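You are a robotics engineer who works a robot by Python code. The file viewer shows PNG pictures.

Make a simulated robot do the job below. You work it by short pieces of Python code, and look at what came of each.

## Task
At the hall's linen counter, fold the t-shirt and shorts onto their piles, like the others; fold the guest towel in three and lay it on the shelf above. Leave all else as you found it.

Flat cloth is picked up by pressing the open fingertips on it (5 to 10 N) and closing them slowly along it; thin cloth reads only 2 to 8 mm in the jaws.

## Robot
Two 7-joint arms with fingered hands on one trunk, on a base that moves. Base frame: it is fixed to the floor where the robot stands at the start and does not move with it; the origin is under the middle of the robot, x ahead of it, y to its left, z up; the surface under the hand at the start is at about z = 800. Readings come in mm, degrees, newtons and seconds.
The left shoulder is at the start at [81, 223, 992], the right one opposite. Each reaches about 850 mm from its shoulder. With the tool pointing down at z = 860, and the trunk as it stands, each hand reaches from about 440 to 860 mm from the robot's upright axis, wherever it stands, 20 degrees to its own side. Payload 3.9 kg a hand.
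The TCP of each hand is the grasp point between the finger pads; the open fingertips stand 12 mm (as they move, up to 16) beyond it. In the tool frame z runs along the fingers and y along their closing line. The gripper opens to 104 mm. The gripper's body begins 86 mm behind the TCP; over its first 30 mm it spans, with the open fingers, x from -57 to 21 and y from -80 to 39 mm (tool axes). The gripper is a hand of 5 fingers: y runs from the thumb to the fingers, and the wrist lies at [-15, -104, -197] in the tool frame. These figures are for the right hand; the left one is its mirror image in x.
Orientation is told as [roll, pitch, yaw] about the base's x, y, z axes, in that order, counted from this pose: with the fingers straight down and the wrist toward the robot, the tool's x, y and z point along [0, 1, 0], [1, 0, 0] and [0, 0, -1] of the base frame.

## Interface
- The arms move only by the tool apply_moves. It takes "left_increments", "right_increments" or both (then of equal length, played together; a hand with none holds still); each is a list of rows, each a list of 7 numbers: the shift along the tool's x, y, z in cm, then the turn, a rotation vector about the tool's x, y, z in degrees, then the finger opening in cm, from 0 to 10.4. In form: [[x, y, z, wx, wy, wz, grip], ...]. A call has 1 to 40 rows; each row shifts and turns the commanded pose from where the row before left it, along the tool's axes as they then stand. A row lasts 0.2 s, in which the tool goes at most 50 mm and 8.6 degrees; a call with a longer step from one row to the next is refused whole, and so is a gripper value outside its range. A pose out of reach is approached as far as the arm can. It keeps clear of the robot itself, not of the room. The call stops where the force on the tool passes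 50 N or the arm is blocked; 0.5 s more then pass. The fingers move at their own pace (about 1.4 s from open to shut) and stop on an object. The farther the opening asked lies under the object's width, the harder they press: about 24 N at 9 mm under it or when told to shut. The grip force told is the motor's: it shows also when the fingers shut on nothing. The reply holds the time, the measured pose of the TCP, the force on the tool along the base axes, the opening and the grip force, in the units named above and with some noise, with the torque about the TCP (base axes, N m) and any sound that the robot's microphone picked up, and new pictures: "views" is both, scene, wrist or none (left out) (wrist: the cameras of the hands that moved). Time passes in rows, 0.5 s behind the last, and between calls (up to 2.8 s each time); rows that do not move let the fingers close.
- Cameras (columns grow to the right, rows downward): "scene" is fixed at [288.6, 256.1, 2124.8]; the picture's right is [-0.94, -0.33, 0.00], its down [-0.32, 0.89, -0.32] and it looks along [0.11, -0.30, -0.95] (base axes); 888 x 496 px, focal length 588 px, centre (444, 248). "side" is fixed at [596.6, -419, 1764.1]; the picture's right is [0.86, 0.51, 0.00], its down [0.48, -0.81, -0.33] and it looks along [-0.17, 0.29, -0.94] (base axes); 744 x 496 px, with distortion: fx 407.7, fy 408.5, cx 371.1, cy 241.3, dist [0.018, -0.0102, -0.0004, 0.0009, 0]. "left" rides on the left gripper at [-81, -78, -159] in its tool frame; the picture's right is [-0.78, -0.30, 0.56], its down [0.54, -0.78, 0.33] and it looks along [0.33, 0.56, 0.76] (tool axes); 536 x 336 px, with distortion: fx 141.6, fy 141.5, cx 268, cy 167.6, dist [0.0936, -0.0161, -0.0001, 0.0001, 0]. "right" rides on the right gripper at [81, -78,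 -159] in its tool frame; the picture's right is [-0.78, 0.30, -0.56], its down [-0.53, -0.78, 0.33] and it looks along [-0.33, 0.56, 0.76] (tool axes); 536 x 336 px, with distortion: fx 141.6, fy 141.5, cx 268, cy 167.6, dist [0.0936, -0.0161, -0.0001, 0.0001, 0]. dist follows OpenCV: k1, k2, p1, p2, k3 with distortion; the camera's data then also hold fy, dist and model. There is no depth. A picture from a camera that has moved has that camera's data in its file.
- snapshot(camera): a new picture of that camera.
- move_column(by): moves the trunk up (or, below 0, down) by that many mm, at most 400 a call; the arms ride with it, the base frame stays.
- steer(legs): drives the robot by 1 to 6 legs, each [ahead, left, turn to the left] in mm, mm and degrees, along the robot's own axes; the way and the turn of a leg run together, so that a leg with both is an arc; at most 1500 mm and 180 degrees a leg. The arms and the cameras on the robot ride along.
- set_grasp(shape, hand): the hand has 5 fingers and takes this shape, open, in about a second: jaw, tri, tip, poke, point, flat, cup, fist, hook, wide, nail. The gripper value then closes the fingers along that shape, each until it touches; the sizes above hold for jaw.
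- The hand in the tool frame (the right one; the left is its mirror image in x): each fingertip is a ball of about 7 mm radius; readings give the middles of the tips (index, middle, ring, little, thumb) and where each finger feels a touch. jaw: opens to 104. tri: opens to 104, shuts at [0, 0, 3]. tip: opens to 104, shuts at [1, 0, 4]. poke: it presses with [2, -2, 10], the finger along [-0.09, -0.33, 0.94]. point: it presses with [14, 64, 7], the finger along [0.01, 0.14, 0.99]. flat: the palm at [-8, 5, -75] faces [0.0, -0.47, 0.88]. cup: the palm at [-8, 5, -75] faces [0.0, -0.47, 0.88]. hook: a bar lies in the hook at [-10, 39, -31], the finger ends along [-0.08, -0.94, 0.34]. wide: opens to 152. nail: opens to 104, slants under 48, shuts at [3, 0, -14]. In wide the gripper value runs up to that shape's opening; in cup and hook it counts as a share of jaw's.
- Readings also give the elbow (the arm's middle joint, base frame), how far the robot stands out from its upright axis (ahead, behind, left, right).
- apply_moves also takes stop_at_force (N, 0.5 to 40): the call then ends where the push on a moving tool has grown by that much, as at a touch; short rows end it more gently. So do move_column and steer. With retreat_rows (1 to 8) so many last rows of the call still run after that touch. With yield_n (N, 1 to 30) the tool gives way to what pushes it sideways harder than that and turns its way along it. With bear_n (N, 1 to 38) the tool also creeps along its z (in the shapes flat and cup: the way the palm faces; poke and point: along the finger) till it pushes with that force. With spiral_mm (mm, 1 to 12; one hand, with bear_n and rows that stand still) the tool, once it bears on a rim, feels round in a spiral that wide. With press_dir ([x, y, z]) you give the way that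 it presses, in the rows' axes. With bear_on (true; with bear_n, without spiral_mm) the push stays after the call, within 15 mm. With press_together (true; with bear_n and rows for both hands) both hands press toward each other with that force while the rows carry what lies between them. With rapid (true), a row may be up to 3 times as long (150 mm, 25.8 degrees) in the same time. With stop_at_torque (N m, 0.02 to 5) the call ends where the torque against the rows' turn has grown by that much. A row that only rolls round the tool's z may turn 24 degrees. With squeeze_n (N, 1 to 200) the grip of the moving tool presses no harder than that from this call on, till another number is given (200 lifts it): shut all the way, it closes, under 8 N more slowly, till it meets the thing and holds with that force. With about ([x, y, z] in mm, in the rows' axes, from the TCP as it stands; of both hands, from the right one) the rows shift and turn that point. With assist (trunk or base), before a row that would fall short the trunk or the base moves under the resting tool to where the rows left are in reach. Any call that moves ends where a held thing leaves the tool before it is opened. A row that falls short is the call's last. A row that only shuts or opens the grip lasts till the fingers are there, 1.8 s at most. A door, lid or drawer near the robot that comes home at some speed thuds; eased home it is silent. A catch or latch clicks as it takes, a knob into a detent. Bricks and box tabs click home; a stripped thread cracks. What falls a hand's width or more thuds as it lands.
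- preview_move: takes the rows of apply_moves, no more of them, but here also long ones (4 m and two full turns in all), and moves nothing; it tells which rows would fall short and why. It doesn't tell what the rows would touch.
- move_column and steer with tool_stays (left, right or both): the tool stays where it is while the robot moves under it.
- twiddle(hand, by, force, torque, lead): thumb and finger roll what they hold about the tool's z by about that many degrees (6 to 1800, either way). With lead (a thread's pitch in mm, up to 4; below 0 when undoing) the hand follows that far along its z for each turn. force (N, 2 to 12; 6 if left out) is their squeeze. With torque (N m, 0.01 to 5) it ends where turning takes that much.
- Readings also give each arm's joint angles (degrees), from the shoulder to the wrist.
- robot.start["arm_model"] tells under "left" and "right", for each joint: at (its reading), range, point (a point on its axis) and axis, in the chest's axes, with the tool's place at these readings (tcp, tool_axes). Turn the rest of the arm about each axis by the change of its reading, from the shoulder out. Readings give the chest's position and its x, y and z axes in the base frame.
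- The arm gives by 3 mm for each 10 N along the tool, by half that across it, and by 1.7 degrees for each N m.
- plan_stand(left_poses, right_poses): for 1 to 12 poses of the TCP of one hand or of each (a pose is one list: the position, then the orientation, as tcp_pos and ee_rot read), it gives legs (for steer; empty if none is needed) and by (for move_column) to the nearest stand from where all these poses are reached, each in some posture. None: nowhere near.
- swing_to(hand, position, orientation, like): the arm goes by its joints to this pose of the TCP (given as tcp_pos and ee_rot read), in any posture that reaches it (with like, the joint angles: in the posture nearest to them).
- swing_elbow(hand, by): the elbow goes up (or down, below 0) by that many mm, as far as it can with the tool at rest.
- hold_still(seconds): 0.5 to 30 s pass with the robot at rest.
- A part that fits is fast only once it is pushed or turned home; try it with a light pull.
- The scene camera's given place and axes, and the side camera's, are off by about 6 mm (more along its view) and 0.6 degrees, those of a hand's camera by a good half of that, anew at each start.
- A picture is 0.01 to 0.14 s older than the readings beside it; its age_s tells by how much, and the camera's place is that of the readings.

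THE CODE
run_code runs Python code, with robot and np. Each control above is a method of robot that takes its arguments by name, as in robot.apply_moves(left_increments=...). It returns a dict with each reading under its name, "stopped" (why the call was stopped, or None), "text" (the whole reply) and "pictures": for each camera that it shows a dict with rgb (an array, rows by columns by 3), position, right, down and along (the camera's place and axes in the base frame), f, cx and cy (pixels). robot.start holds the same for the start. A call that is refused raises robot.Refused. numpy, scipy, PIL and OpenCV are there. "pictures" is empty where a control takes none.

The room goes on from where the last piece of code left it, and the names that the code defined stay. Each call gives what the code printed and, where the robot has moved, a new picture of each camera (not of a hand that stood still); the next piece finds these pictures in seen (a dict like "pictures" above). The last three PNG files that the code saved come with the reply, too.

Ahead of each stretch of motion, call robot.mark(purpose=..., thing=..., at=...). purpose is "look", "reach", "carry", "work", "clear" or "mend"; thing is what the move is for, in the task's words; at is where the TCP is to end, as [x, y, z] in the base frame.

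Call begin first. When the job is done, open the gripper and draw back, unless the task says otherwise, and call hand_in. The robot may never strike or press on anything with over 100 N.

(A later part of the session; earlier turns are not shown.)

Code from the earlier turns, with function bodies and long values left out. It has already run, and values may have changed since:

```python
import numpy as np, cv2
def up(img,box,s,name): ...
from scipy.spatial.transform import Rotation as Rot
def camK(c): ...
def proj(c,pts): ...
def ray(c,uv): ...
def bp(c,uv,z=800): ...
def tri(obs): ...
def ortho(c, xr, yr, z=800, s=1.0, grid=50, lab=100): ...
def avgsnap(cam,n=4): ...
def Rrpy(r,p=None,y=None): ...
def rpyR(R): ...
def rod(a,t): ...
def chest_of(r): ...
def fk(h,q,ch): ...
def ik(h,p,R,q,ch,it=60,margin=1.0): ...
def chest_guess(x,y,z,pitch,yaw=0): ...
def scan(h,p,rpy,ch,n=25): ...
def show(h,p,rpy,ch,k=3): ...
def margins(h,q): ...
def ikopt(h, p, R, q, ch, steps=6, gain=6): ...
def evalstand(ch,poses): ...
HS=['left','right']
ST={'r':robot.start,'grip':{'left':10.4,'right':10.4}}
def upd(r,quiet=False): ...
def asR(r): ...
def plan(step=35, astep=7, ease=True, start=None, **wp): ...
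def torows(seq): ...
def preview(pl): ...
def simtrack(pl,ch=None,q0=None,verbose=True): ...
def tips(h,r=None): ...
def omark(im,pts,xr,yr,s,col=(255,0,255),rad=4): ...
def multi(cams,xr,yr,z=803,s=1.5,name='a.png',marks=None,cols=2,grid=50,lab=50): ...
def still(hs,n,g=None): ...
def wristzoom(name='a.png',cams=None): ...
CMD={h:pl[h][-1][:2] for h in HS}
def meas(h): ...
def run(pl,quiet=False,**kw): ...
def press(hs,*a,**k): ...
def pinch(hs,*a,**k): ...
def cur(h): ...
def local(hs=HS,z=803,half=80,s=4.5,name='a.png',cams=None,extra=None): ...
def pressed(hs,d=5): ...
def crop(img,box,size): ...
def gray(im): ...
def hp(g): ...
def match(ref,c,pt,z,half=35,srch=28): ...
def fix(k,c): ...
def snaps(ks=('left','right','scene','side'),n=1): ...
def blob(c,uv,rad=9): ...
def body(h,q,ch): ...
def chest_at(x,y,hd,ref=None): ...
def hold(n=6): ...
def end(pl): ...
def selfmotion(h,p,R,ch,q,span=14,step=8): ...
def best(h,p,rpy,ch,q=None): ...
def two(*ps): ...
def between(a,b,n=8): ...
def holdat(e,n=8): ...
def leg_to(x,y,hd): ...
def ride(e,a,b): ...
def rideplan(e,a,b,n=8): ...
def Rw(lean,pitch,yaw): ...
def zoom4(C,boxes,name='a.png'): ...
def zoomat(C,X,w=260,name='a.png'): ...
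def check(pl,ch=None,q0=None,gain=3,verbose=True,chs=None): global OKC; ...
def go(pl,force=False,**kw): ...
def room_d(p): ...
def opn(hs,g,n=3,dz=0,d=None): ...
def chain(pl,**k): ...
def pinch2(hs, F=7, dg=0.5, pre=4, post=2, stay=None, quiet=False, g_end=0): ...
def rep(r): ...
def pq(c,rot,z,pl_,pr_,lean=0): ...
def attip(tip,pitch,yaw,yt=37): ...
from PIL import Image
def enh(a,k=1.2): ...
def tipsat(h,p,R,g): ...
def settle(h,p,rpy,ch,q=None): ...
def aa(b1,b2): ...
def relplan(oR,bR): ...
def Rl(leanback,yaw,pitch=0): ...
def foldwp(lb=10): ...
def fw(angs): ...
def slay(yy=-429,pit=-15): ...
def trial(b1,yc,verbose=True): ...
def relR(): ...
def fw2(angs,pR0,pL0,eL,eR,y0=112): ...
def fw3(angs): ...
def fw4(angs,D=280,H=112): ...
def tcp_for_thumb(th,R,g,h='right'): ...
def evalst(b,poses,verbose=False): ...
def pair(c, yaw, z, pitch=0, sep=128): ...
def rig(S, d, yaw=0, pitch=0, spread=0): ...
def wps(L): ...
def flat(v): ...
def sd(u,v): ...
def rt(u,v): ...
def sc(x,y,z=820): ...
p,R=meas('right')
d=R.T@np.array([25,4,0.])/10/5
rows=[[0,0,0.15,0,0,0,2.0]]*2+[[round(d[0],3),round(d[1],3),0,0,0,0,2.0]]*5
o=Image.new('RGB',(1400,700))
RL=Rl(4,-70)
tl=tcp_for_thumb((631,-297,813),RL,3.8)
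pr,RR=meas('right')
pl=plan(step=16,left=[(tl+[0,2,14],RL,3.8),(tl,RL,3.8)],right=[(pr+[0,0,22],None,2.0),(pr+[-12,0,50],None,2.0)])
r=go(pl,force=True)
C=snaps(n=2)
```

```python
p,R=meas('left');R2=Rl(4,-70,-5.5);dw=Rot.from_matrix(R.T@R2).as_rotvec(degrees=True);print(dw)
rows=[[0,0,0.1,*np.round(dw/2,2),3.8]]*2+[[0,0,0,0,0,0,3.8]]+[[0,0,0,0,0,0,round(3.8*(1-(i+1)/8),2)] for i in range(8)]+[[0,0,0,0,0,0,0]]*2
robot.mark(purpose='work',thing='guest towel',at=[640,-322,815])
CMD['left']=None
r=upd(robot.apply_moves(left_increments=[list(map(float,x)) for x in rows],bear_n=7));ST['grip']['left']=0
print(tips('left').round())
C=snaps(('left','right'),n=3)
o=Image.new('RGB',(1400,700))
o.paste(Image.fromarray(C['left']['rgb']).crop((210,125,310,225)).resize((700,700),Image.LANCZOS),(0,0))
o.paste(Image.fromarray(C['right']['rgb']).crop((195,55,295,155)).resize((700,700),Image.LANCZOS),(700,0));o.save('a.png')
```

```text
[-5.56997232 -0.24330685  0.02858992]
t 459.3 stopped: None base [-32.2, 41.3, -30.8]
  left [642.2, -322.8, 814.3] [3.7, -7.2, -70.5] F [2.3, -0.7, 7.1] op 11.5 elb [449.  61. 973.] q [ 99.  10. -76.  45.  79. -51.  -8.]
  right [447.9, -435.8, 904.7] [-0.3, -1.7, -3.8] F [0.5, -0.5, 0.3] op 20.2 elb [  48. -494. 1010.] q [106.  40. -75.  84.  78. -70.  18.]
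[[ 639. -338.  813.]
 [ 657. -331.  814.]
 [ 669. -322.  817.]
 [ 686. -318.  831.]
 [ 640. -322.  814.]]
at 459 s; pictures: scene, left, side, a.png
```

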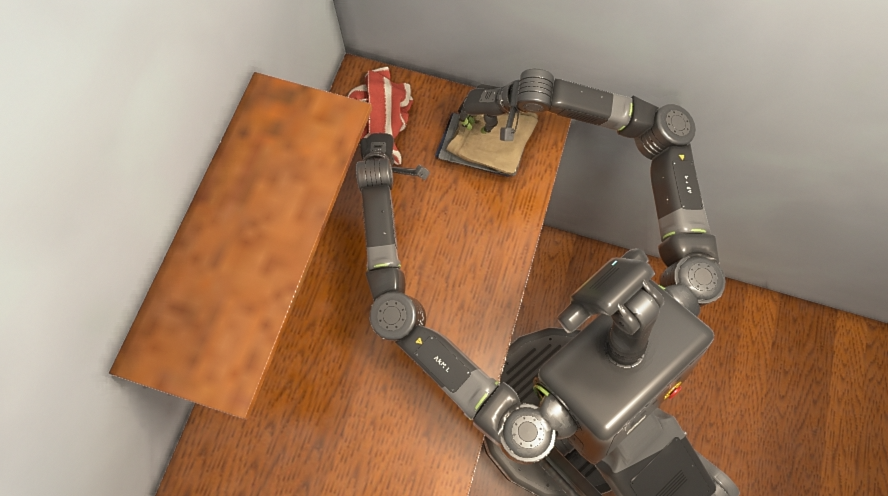

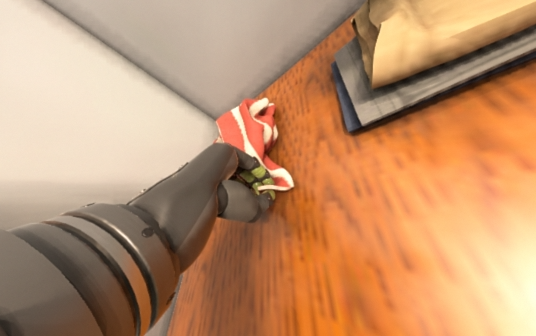

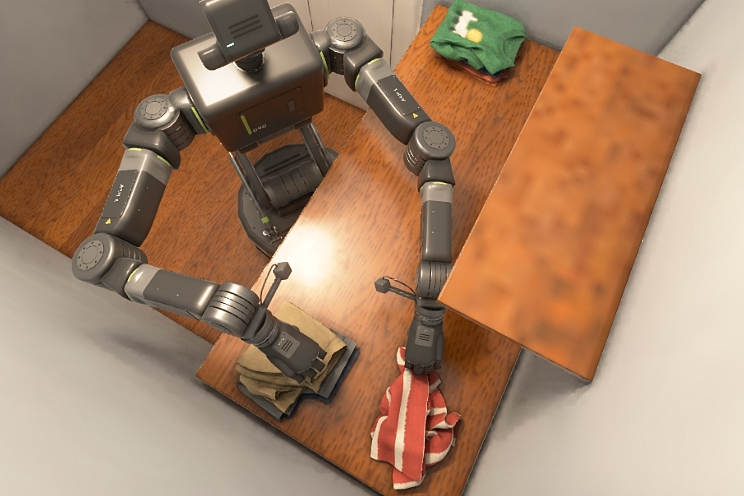

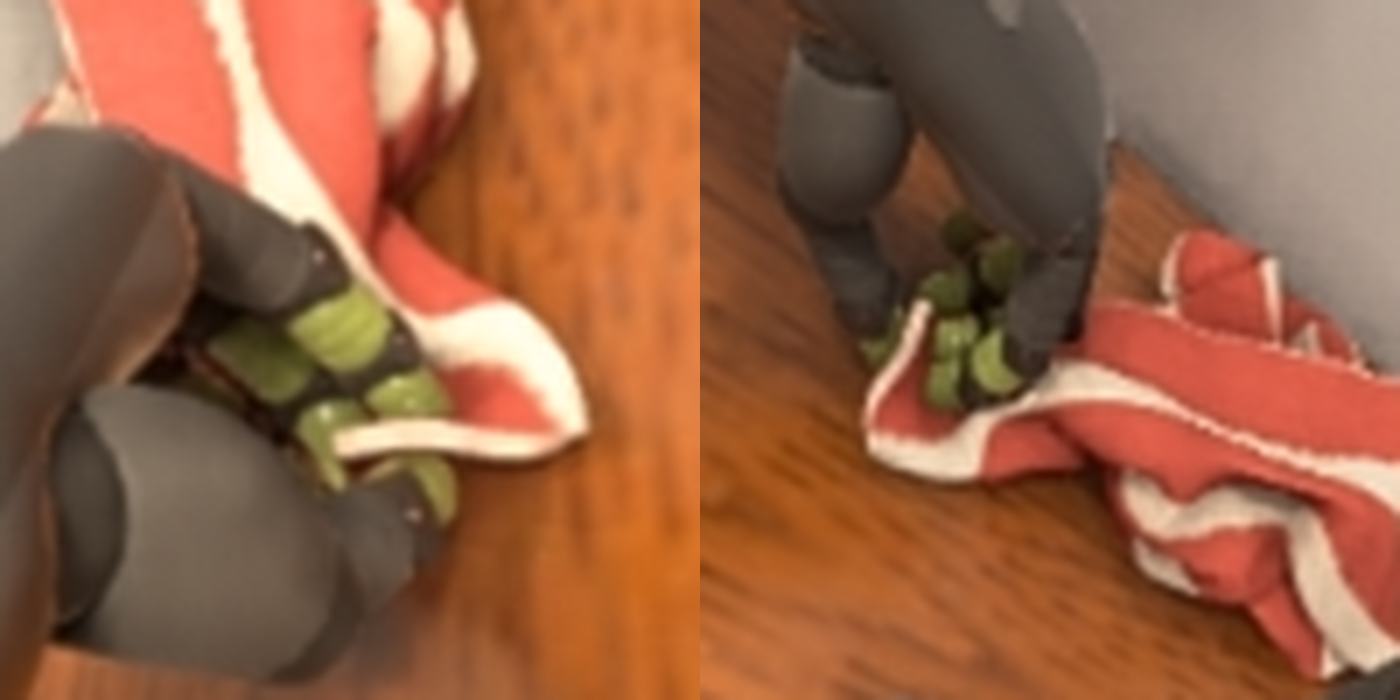

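```python
robot.mark(purpose='carry',thing='guest towel',at=[545,-165,885])
pl=plan(step=24,start=pressed(['left']),left=[((636,-312,840),Rl(5,-70,-7),0),((598,-255,878),Rl(10,-68,-8),0),((545,-165,885),Rl(10,-66,-8),0)])
r=go(pl,force=True)
C=snaps(n=2)
multi([C['scene'],C['side'],C['left'],C['right']],(480,830),(-560,-120),z=815,s=1.5,cols=2)
```

```text
left err 0 margin 34(j2) shelf 42(b11 r4) | elb [472. 257. 994.] q [102.  45. -77. 108.  62. -62.  28.]
  arm-arm 135 at row 0 of 12 OK
preview 12 rows: every row is in reach
t 462.9 stopped: None base [-32.2, 41.3, -30.8]
  left [543.6, -163.7, 886.1] [9.5, -11.4, -67.8] F [0.1, -0.2, 0.3] op 9.3 elb [470. 259. 995.] q [103.  46. -77. 108.  63. -62.  28.]
  right [446.8, -435.9, 905.6] [-0.3, -1.7, -3.8] F [1.3, -0.5, -0.1] op 20.2 elb [  49. -492. 1010.] q [106.  40. -75.  84.  78. -70.  18.]
at 463 s; pictures: scene, left, side, a.png
```

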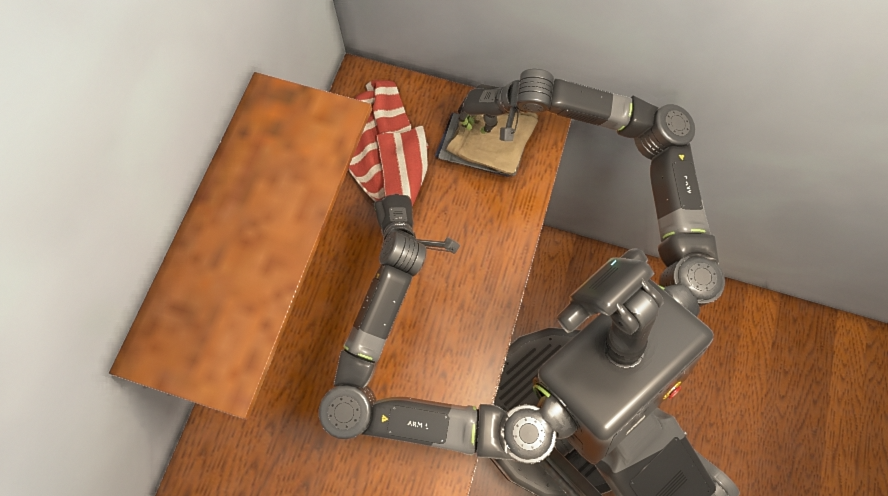

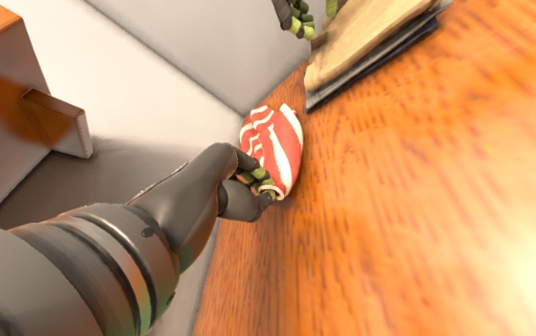

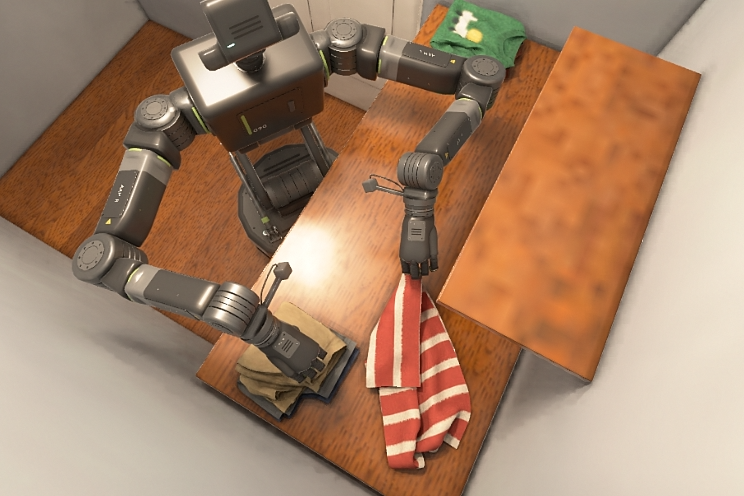

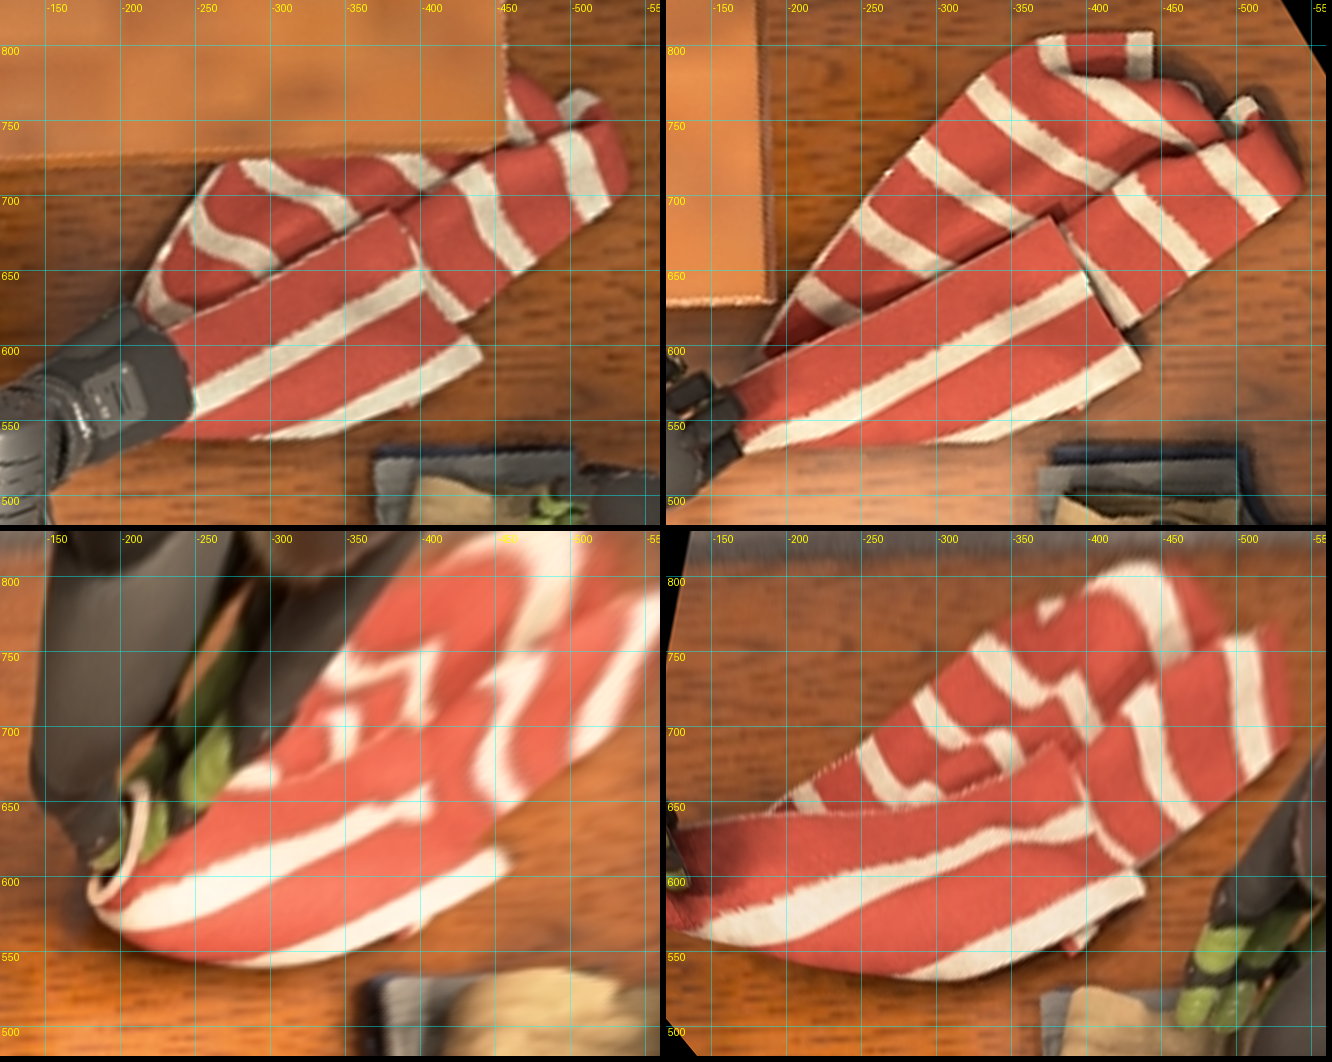

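```python
C=snaps(n=4)
def zoomat(c,P,half=40,size=600):
    u,v=proj(c,np.array(P,float));u0,v0=int(round(u-half)),int(round(v-half))
    return Image.fromarray(c['rgb']).crop((u0,v0,u0+2*half,v0+2*half)).resize((size,size),Image.LANCZOS),(u0,v0,2*half/size)
ZM={}
def zooms(C,P,halves,size=600,name='a.png',cols=2):
    ks=list(halves);rows=(len(ks)+cols-1)//cols;o=Image.new('RGB',(size*min(cols,len(ks)),size*rows))
    for i,k in enumerate(ks):
        im,z=zoomat(C[k],P,halves[k],size);o.paste(im,((i%cols)*size,(i//cols)*size));ZM[k]=(C[k],z,((i%cols)*size,(i//cols)*size))
    o.save(name)
def zp(k,u,v):
    c,(u0,v0,s),(ox,oy)=ZM[k];return (c,(u0+(u-ox)*s-0.5,v0+(v-oy)*s-0.5))
zooms(C,(680,-380,815),{'side':40,'scene':36,'right':36,'left':30})
```

```text
Traceback (most recent call last):
  File "code183", line 13, in <module>
    zooms(C,(680,-380,815),{'side':40,'scene':36,'right':36,'left':30})
    ~~~~~^^^^^^^^^^^^^^^^^^^^^^^^^^^^^^^^^^^^^^^^^^^^^^^^^^^^^^^^^^^^^^
  File "code183", line 9, in zooms
    im,z=zoomat(C[k],P,halves[k],size);o.paste(im,((i%cols)*size,(i//cols)*size));ZM[k]=(C[k],z,((i%cols)*size,(i//cols)*size))
         ~~~~~~^^^^^^^^^^^^^^^^^^^^^^^
  File "code183", line 3, in zoomat
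    u,v=proj(c,np.array(P,float));u0,v0=int(round(u-half)),int(round(v-half))
    ^^^
ValueError: not enough values to unpack (expected 2, got 1)
at 463 s; pictures: none, as the robot has not moved
```

```python
def zoomat(c,P,half=40,size=600):
    u,v=np.ravel(proj(c,np.array(P,float)));u0,v0=int(round(u-half)),int(round(v-half))
    return Image.fromarray(c['rgb']).crop((u0,v0,u0+2*half,v0+2*half)).resize((size,size),Image.LANCZOS),(u0,v0,2*half/size)
zooms(C,(680,-380,815),{'side':40,'scene':36,'right':36,'left':30})
```

```text
at 463 s; pictures: a.png
```

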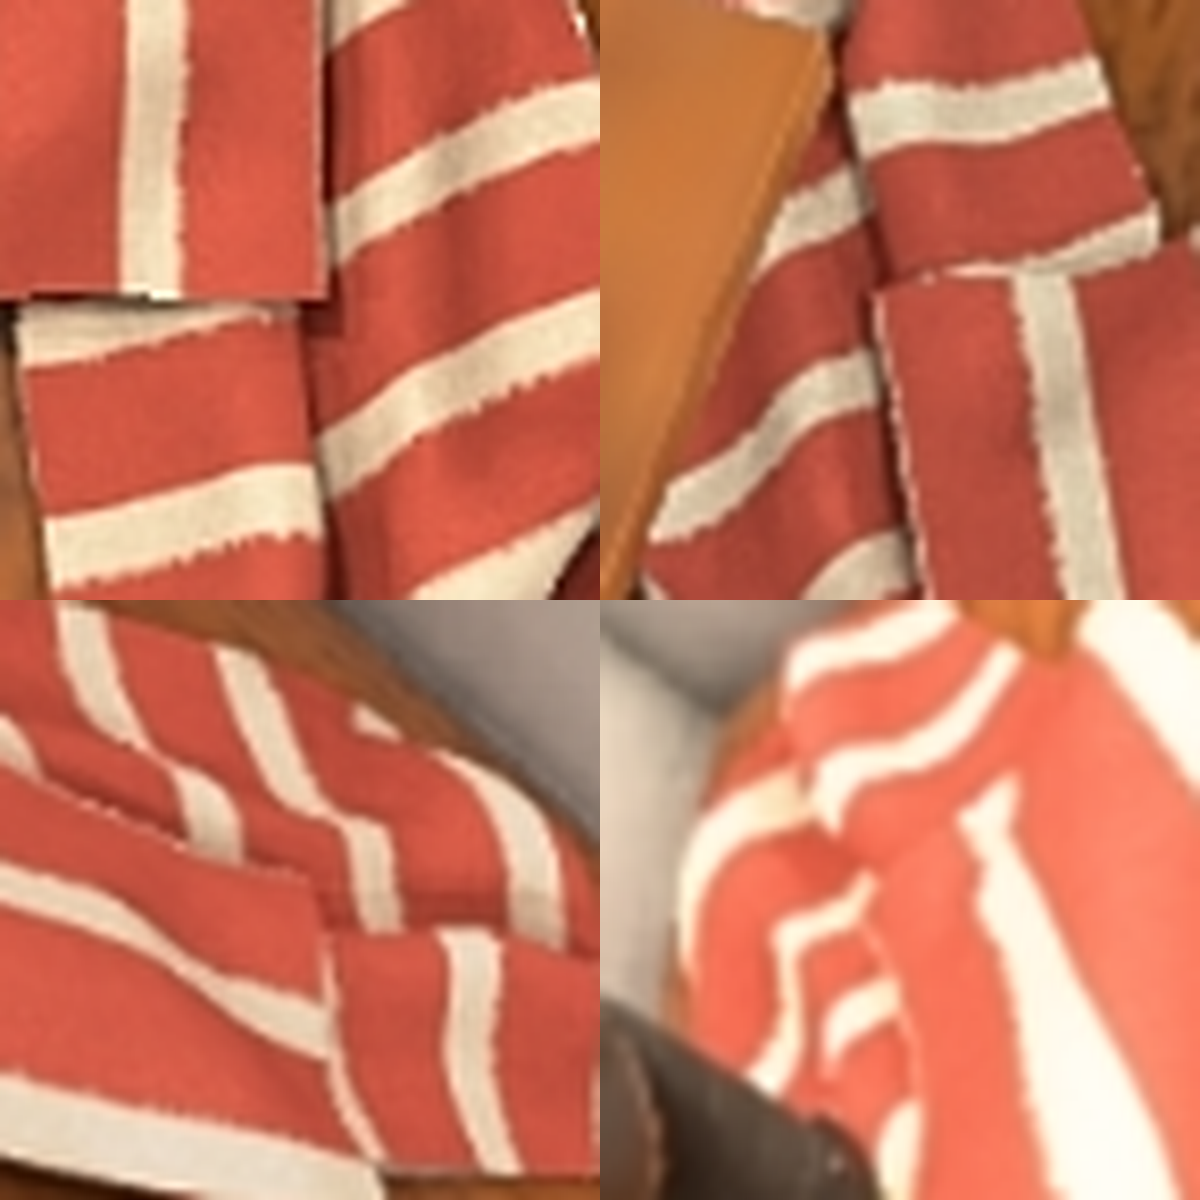

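```python
def T(n,*a):
    p,e=tri([zp(*x) for x in a]);print(n,p.round(1),np.round(e,1));return p
B_=T('B',('side',326,298),('scene',872,292),('right',312,878))
T('w1 outer',('side',180,296),('scene',1014,278),('right',326,1005))
T('w1 inner',('side',120,296),('scene',1072,276),('right',330,1060))
T('pleat top',('side',300,464),('scene',866,100),('right',497,935))
T('pleat top b',('side',305,533),('scene',866,100),('right',497,935))
T('pleat edge out',('side',48,520),('scene',1108,108),('right',470,1168))
T('ridge1',('side',440,360),('right',350,818))
T('valley',('side',325,440),('right',365,925))
T('ridge0',('side',440,140),('right',185,770))
T('valley0',('side',330,208),('right',190,845),('scene',880,400))
```

```text
B [ 687.3 -377.3  819. ] [2.1 2.2 1.8]
w1 outer [ 650.5 -398.1  814.3] [1.6 1.8 1.4]
w1 inner [ 635.4 -406.6  810.9] [1.3 1.6 1.1]
pleat top [ 701.7 -427.   838.4] [8.6 7.1 9.1]
pleat top b [ 710.7 -435.3  828.1] [2.  2.7 3.2]
pleat edge out [ 648.5 -469.8  797.3] [1.4 3.  2. ]
ridge1 [ 721.2 -377.6  820.3] [3.6 3.6]
valley [ 706.2 -406.1  801.7] [3.3 3.3]
ridge0 [ 693.7 -327.   816.2] [7.1 7.1]
valley0 [ 676.5 -349.   808.3] [3.7 3.8 0.6]
at 463 s; pictures: none, as the robot has not moved
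```

```python
robot.mark(purpose='carry',thing='guest towel',at=[470,-120,1325])
pl=plan(step=32,left=[((510,-140,985),Rl(8,-70,-18),0),((480,-125,1150),Rl(4,-72,-32),0),((470,-120,1325),Rl(0,-75,-45),0)])
Q=check(pl)
b0=ST['r']['robot x, y, heading'];b1=(-110,0,0)
E0={'left':pl['left'][-1][:2],'right':meas('right')}
Q2=check(rideplan(E0,b0,b1,8),chs=between(b0,b1,8),q0=Q);print({h:v[0].round() for h,v in ride(E0,b0,b1).items()})
r=go(pl)
C=snaps(n=2)
```

```text
left err 0 margin 29(j4)  | elb [ 446.  245. 1130.] q [132.  39. -48.  84.  92. -69.  15.]
  arm-arm 190 at row 3 of 17 OK
left err 0 margin 38(j1)  | elb [ 201.  416. 1127.] q [131.  38. -46.  84.  91. -70.  15.]
right err 0 margin 45(j6) rw 42(b16 r0) | elb [ 233. -417. 1016.] q [108.  40. -76.  84.  79. -69.  18.]
  arm-arm 330 at row 7 of 8 OK
{'left': array([ 404.,  119., 1325.]), 'right': array([ 546., -165.,  906.])}
left err 0 margin 29(j4)  | elb [ 446.  245. 1130.] q [132.  39. -48.  84.  92. -69.  15.]
  arm-arm 190 at row 3 of 17 OK
preview 17 rows: every row is in reach
t 466.7 stopped: None base [-32.2, 41.3, -30.8]
  left [470.8, -118.3, 1324.7] [-0.2, -45.1, -75.0] F [0.0, 0.5, -1.7] op 8.6 elb [ 439.  255. 1133.] q [133.  41. -52.  85.  94. -66.  16.]
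  right [446.9, -435.9, 905.3] [-0.3, -1.6, -3.8] F [-0.4, 0.1, -0.1] op 20.2 elb [  47. -492. 1014.] q [106.  40. -75.  84.  78. -70.  18.]
at 469 s; pictures: scene, left, side
```

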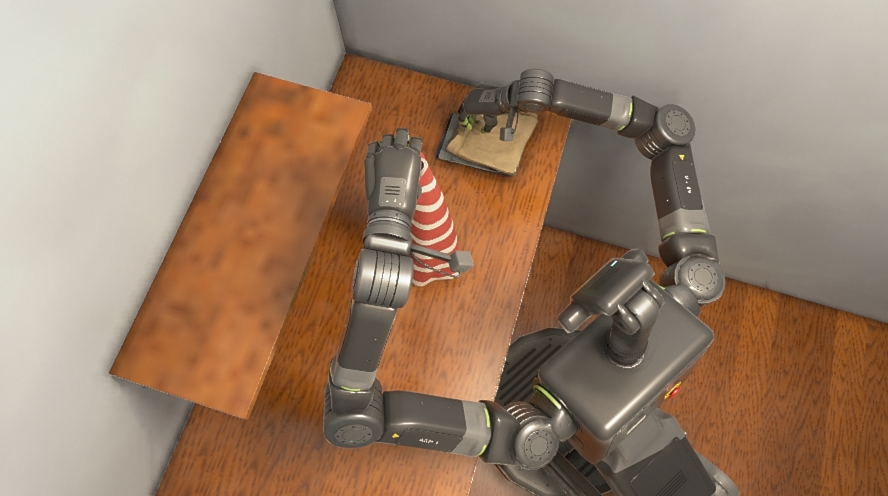

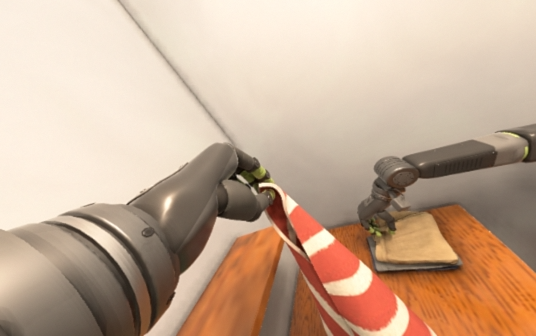

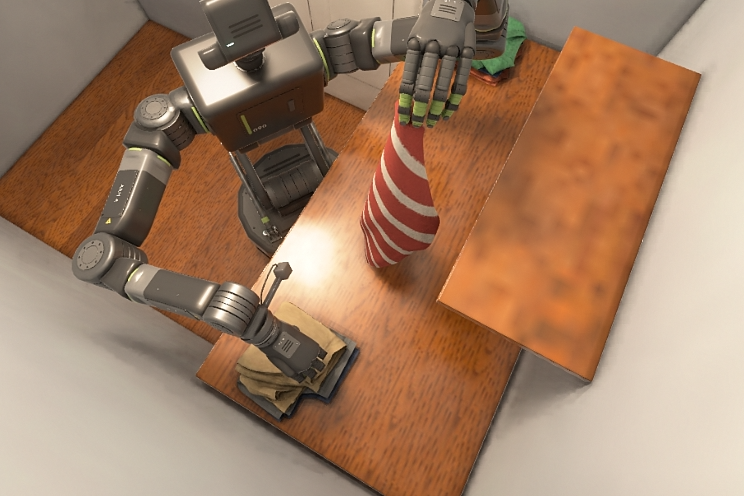

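```python
C=snaps(n=3)
o=Image.new('RGB',(1500,1170))
o.paste(Image.fromarray(C['right']['rgb']).resize((804,504),Image.LANCZOS),(0,0))
o.paste(Image.fromarray(C['left']['rgb']).crop((230,150,470,336)).resize((650,504),Image.LANCZOS),(810,0))
o.paste(Image.fromarray(C['side']['rgb']).crop((320,100,480,280)).resize((587,660),Image.LANCZOS),(0,510))
o.paste(Image.fromarray(C['scene']['rgb']).crop((370,135,510,300)).resize((560,660),Image.LANCZOS),(600,510))
o.save('a.png')
```

```text
at 473 s; pictures: a.png
```

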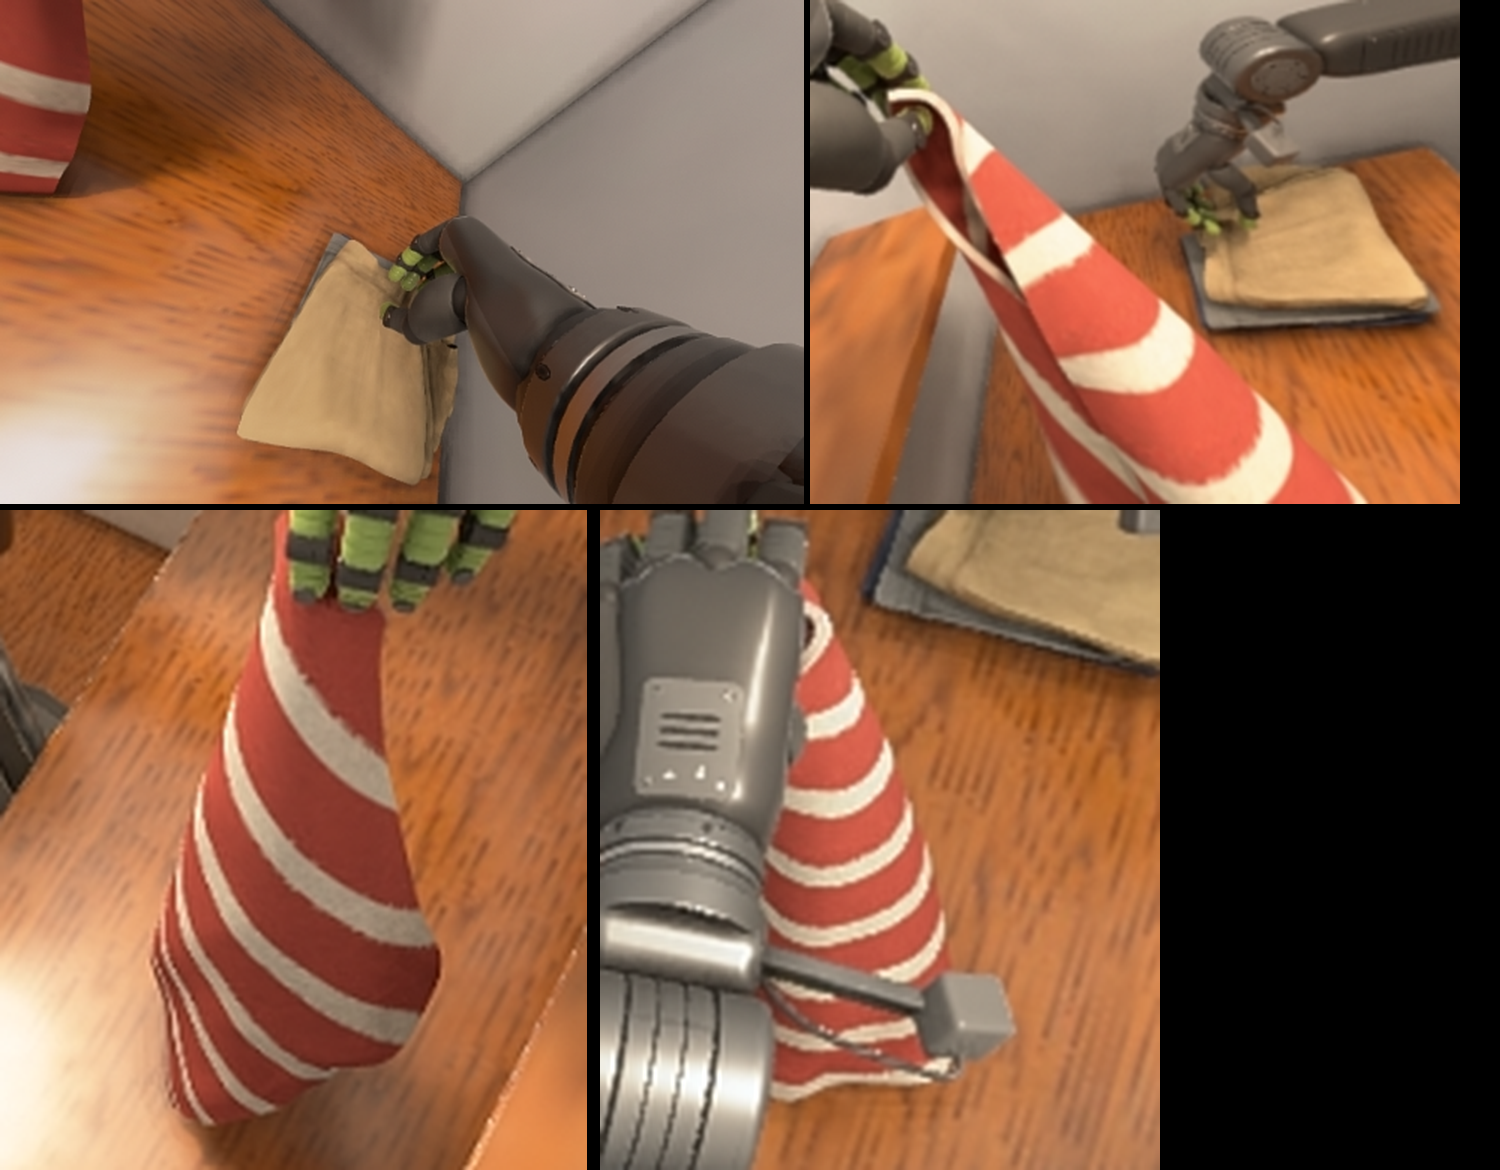

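```python
robot.mark(purpose='carry',thing='guest towel',at=[404,119,1325])
r=upd(robot.steer(legs=[leg_to(-110,0,0)]))
for h in HS: CMD[h]=None
if not r['stopped']:
    robot.mark(purpose='reach',thing='guest towel',at=[360,-90,960])
    pl=plan(step=30,astep=5,left=[((425,125,1328),(0,-32,-20),0),((440,130,1330),(0,-18,0),0)],
            right=[((450,-135,945),Rw(5,-15,30),4.5),((355,-95,965),Rw(8,-28,35),4.5)])
    r=go(pl)
C=snaps(n=2)
```

```text
t 475.0 stopped: None base [-109.2, -3.7, -0.4]
  left [405.1, 117.4, 1322.6] [-0.4, -45.2, -44.3] F [0.4, -0.1, -0.6] op 8.6 elb [ 187.  428. 1133.] q [133.  41. -52.  85.  94. -66.  16.]
  right [545.4, -165.8, 904.4] [-0.2, -1.6, 26.6] F [-0.4, 0.0, -0.2] op 20.2 elb [ 234. -417. 1013.] q [106.  40. -75.  84.  78. -70.  18.]
left err 0 margin 15(j6)  | elb [ 171.  296. 1246.] q [ 154.   16.  -72.   52.   76. -100.   34.]
right err 0 margin 4(j4) rw 23(b16 r12) | elb [ 127. -508.  988.] q [ 98.  64. -64. 140.  56. -52.  57.]
  arm-arm 323 at row 12 of 13 OK
preview 13 rows: every row is in reach
t 478.7 stopped: None base [-109.2, -3.8, -0.4]
  left [439.4, 129.7, 1331.0] [0.1, -18.2, -0.2] F [0.2, 0.0, -1.2] op 7.9 elb [ 168.  298. 1248.] q [ 154.   16.  -72.   53.   76. -100.   34.]
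  right [353.6, -96.3, 966.0] [7.6, -32.4, 31.3] F [-0.3, -0.1, -0.6] op 44.8 elb [ 128. -508.  987.] q [ 96.  64. -62. 140.  56. -53.  56.]
at 479 s; pictures: scene, right, left, side
```

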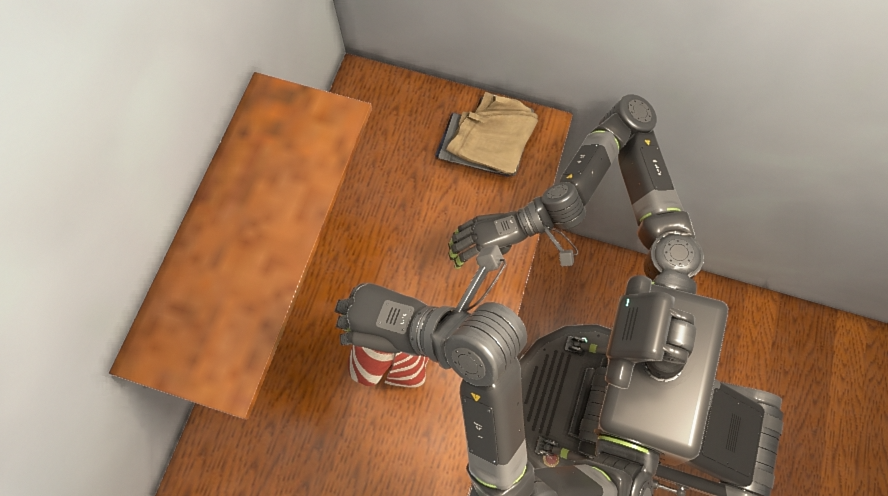

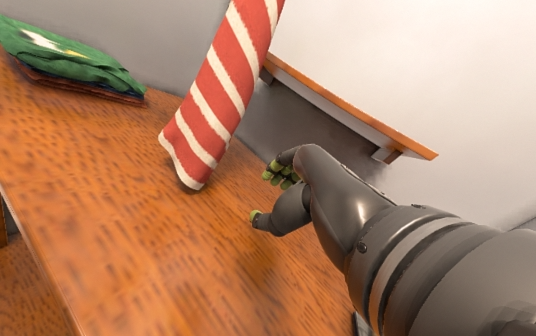

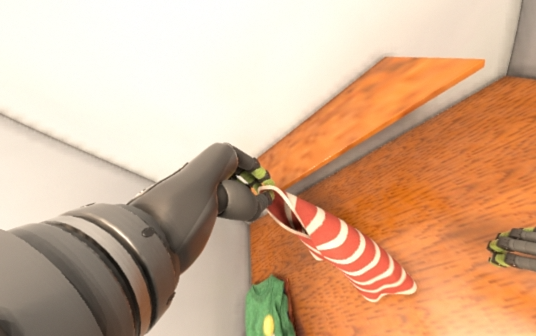

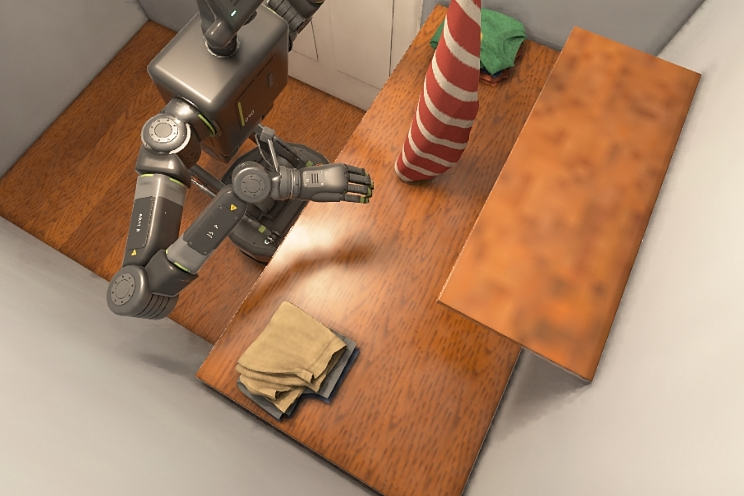

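```python
C=snaps(n=3)
o=Image.new('RGB',(1500,1170))
o.paste(Image.fromarray(C['right']['rgb']).crop((130,0,330,200)).resize((580,580),Image.LANCZOS),(0,0))
o.paste(Image.fromarray(C['left']['rgb']).crop((230,160,440,320)).resize((761,580),Image.LANCZOS),(590,0))
o.paste(Image.fromarray(C['side']['rgb']).crop((360,0,520,190)).resize((488,580),Image.LANCZOS),(0,590))
o.paste(Image.fromarray(C['scene']['rgb']).crop((330,310,450,400)).resize((773,580),Image.LANCZOS),(590,590))
o.save('a.png')
```

```text
at 479 s; pictures: a.png
```

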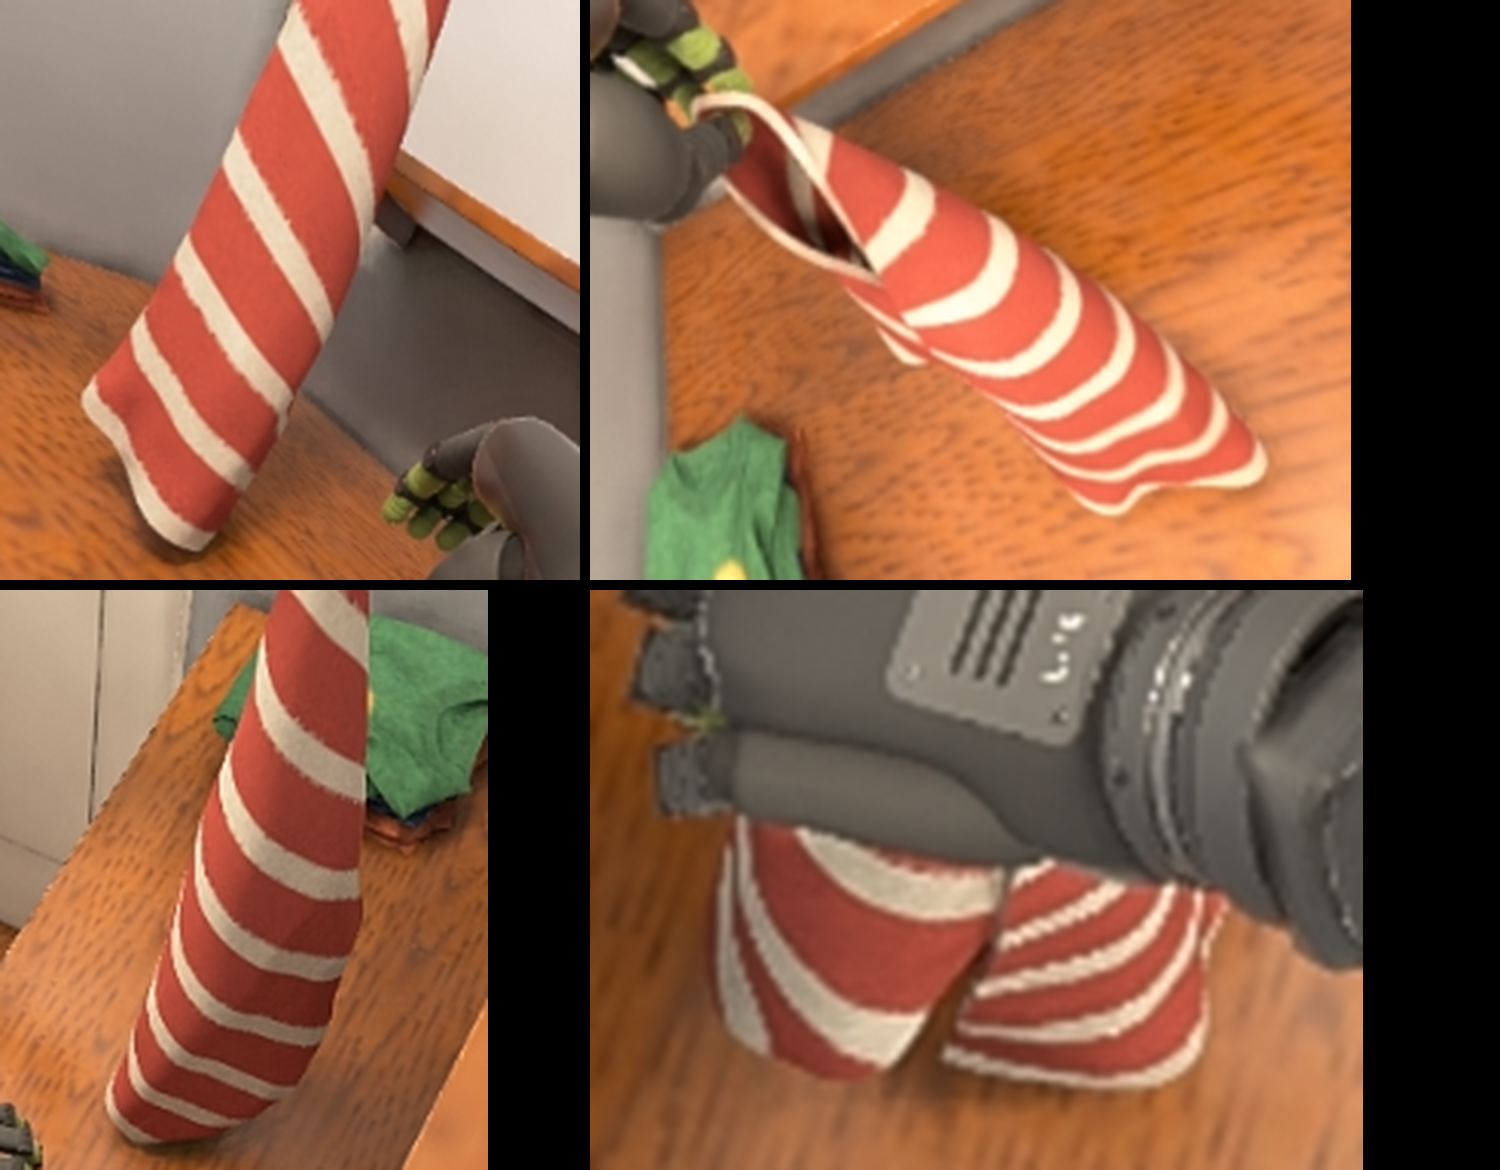

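```python
robot.mark(purpose='carry',thing='guest towel',at=[335,310,872])
pl=plan(step=30,astep=6,left=[((525,25,1338),(0,-36,0),0),((440,25,1255),(0,-30,0),0),((365,55,1135),(0,-20,-8),0),((335,160,995),(0,-12,-30),0),((335,310,872),(0,-10,-50),0)],
        right=[((385,-200,965),Rw(5,-22,22),4.4),((410,-235,960),Rw(3,-16,15),4.4),((420,-240,955),Rw(0,-12,10),4.4),((425,-235,950),Rw(0,-10,8),4.4),((430,-230,945),Rw(0,-10,8),4.4)])
r=go(pl)
C=snaps(n=2)
multi([C['scene'],C['side']],(220,720),(-260,400),z=806,s=1.15,cols=2)
```

```text
left err 0 margin 13(j4) lw 6(b16 r27) knob 20(b16 r23) | elb [ -13.  552. 1001.] q [ 99.  90. -75. 119. 113. -55. -26.]
right err 0 margin 5(j4) rw 2(b16 r4) | elb [ 136. -502. 1024.] q [111.  62. -73. 119.  68. -77.  50.]
  arm-arm 201 at row 14 of 28 NOT OK
not run
at 479 s; pictures: a.png
```

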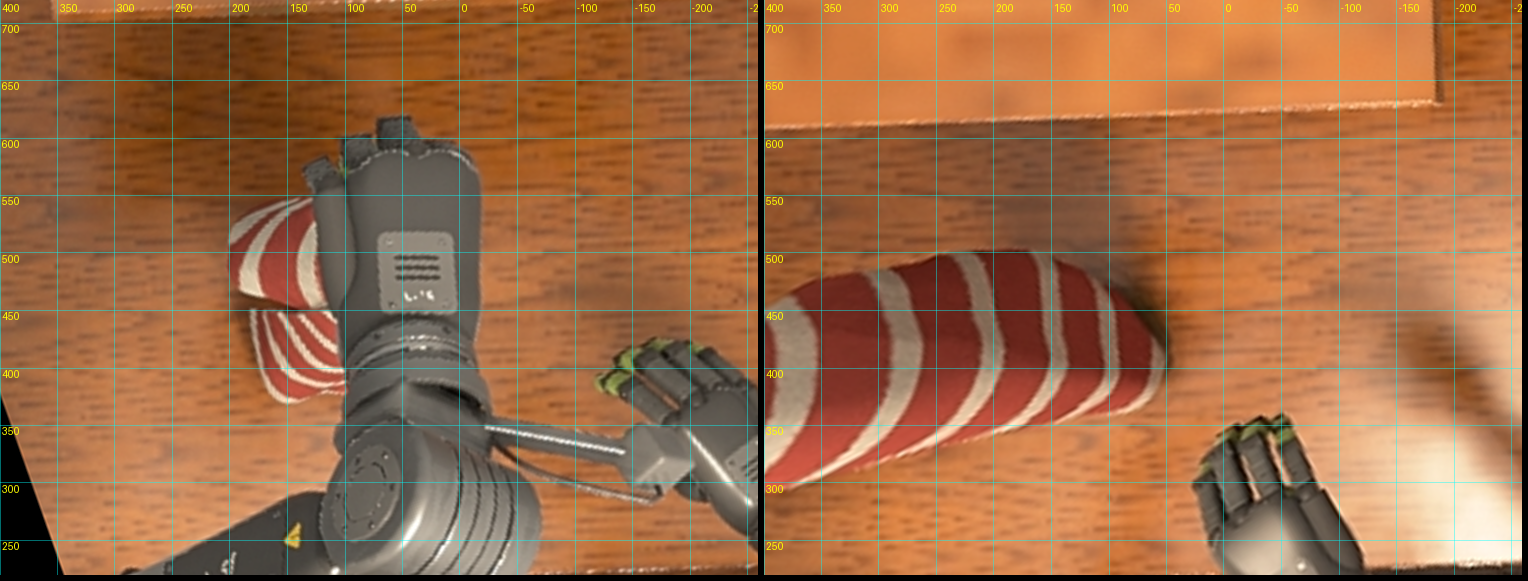

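```python
robot.mark(purpose='carry',thing='guest towel',at=[335,265,885])
pl=plan(step=30,astep=6,left=[((525,20,1338),(0,-36,0),0),((440,15,1258),(0,-28,0),0),((360,40,1140),(0,-14,-6),0),((330,135,1005),(0,-3,-18),0),((335,265,885),(0,2,-28),0)],
        right=[((410,-165,965),Rw(4,-16,16),4.4),((435,-195,960),Rw(2,-9,8),4.4),((445,-200,955),Rw(0,-6,4),4.4),((450,-200,950),Rw(0,-5,2),4.4),((452,-198,948),Rw(0,-5,2),4.4)])
r=go(pl)
C=snaps(n=2)
multi([C['scene'],C['side']],(220,720),(-260,400),z=806,s=1.15,cols=2)
```

```text
left err 0 margin 14(j4) lw 20(b16 r26) knob 22(b16 r26) | elb [  56.  540. 1014.] q [113.  78. -81. 127.  89. -71.  24.]
right err 0 margin 5(j4) rw 23(b16 r0) | elb [ 176. -467. 1062.] q [120.  52. -85. 111.  71. -81.  59.]
  arm-arm 137 at row 14 of 27 OK
preview 27 rows: every row is in reach
t 485.8 stopped: None base [-109.2, -3.8, -0.4]
  left [333.3, 267.2, 886.2] [-0.2, 2.0, -27.7] F [-0.2, -0.1, -0.3] op 7.6 elb [  50.  540. 1006.] q [108.  78. -76. 128.  89. -72.  24.]
  right [452.2, -199.1, 946.8] [0.0, -4.9, 1.9] F [-0.1, 0.4, -0.3] op 44.3 elb [ 188. -463. 1024.] q [110.  50. -71. 112.  66. -88.  56.]
at 486 s; pictures: scene, right, left, side, a.png
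```

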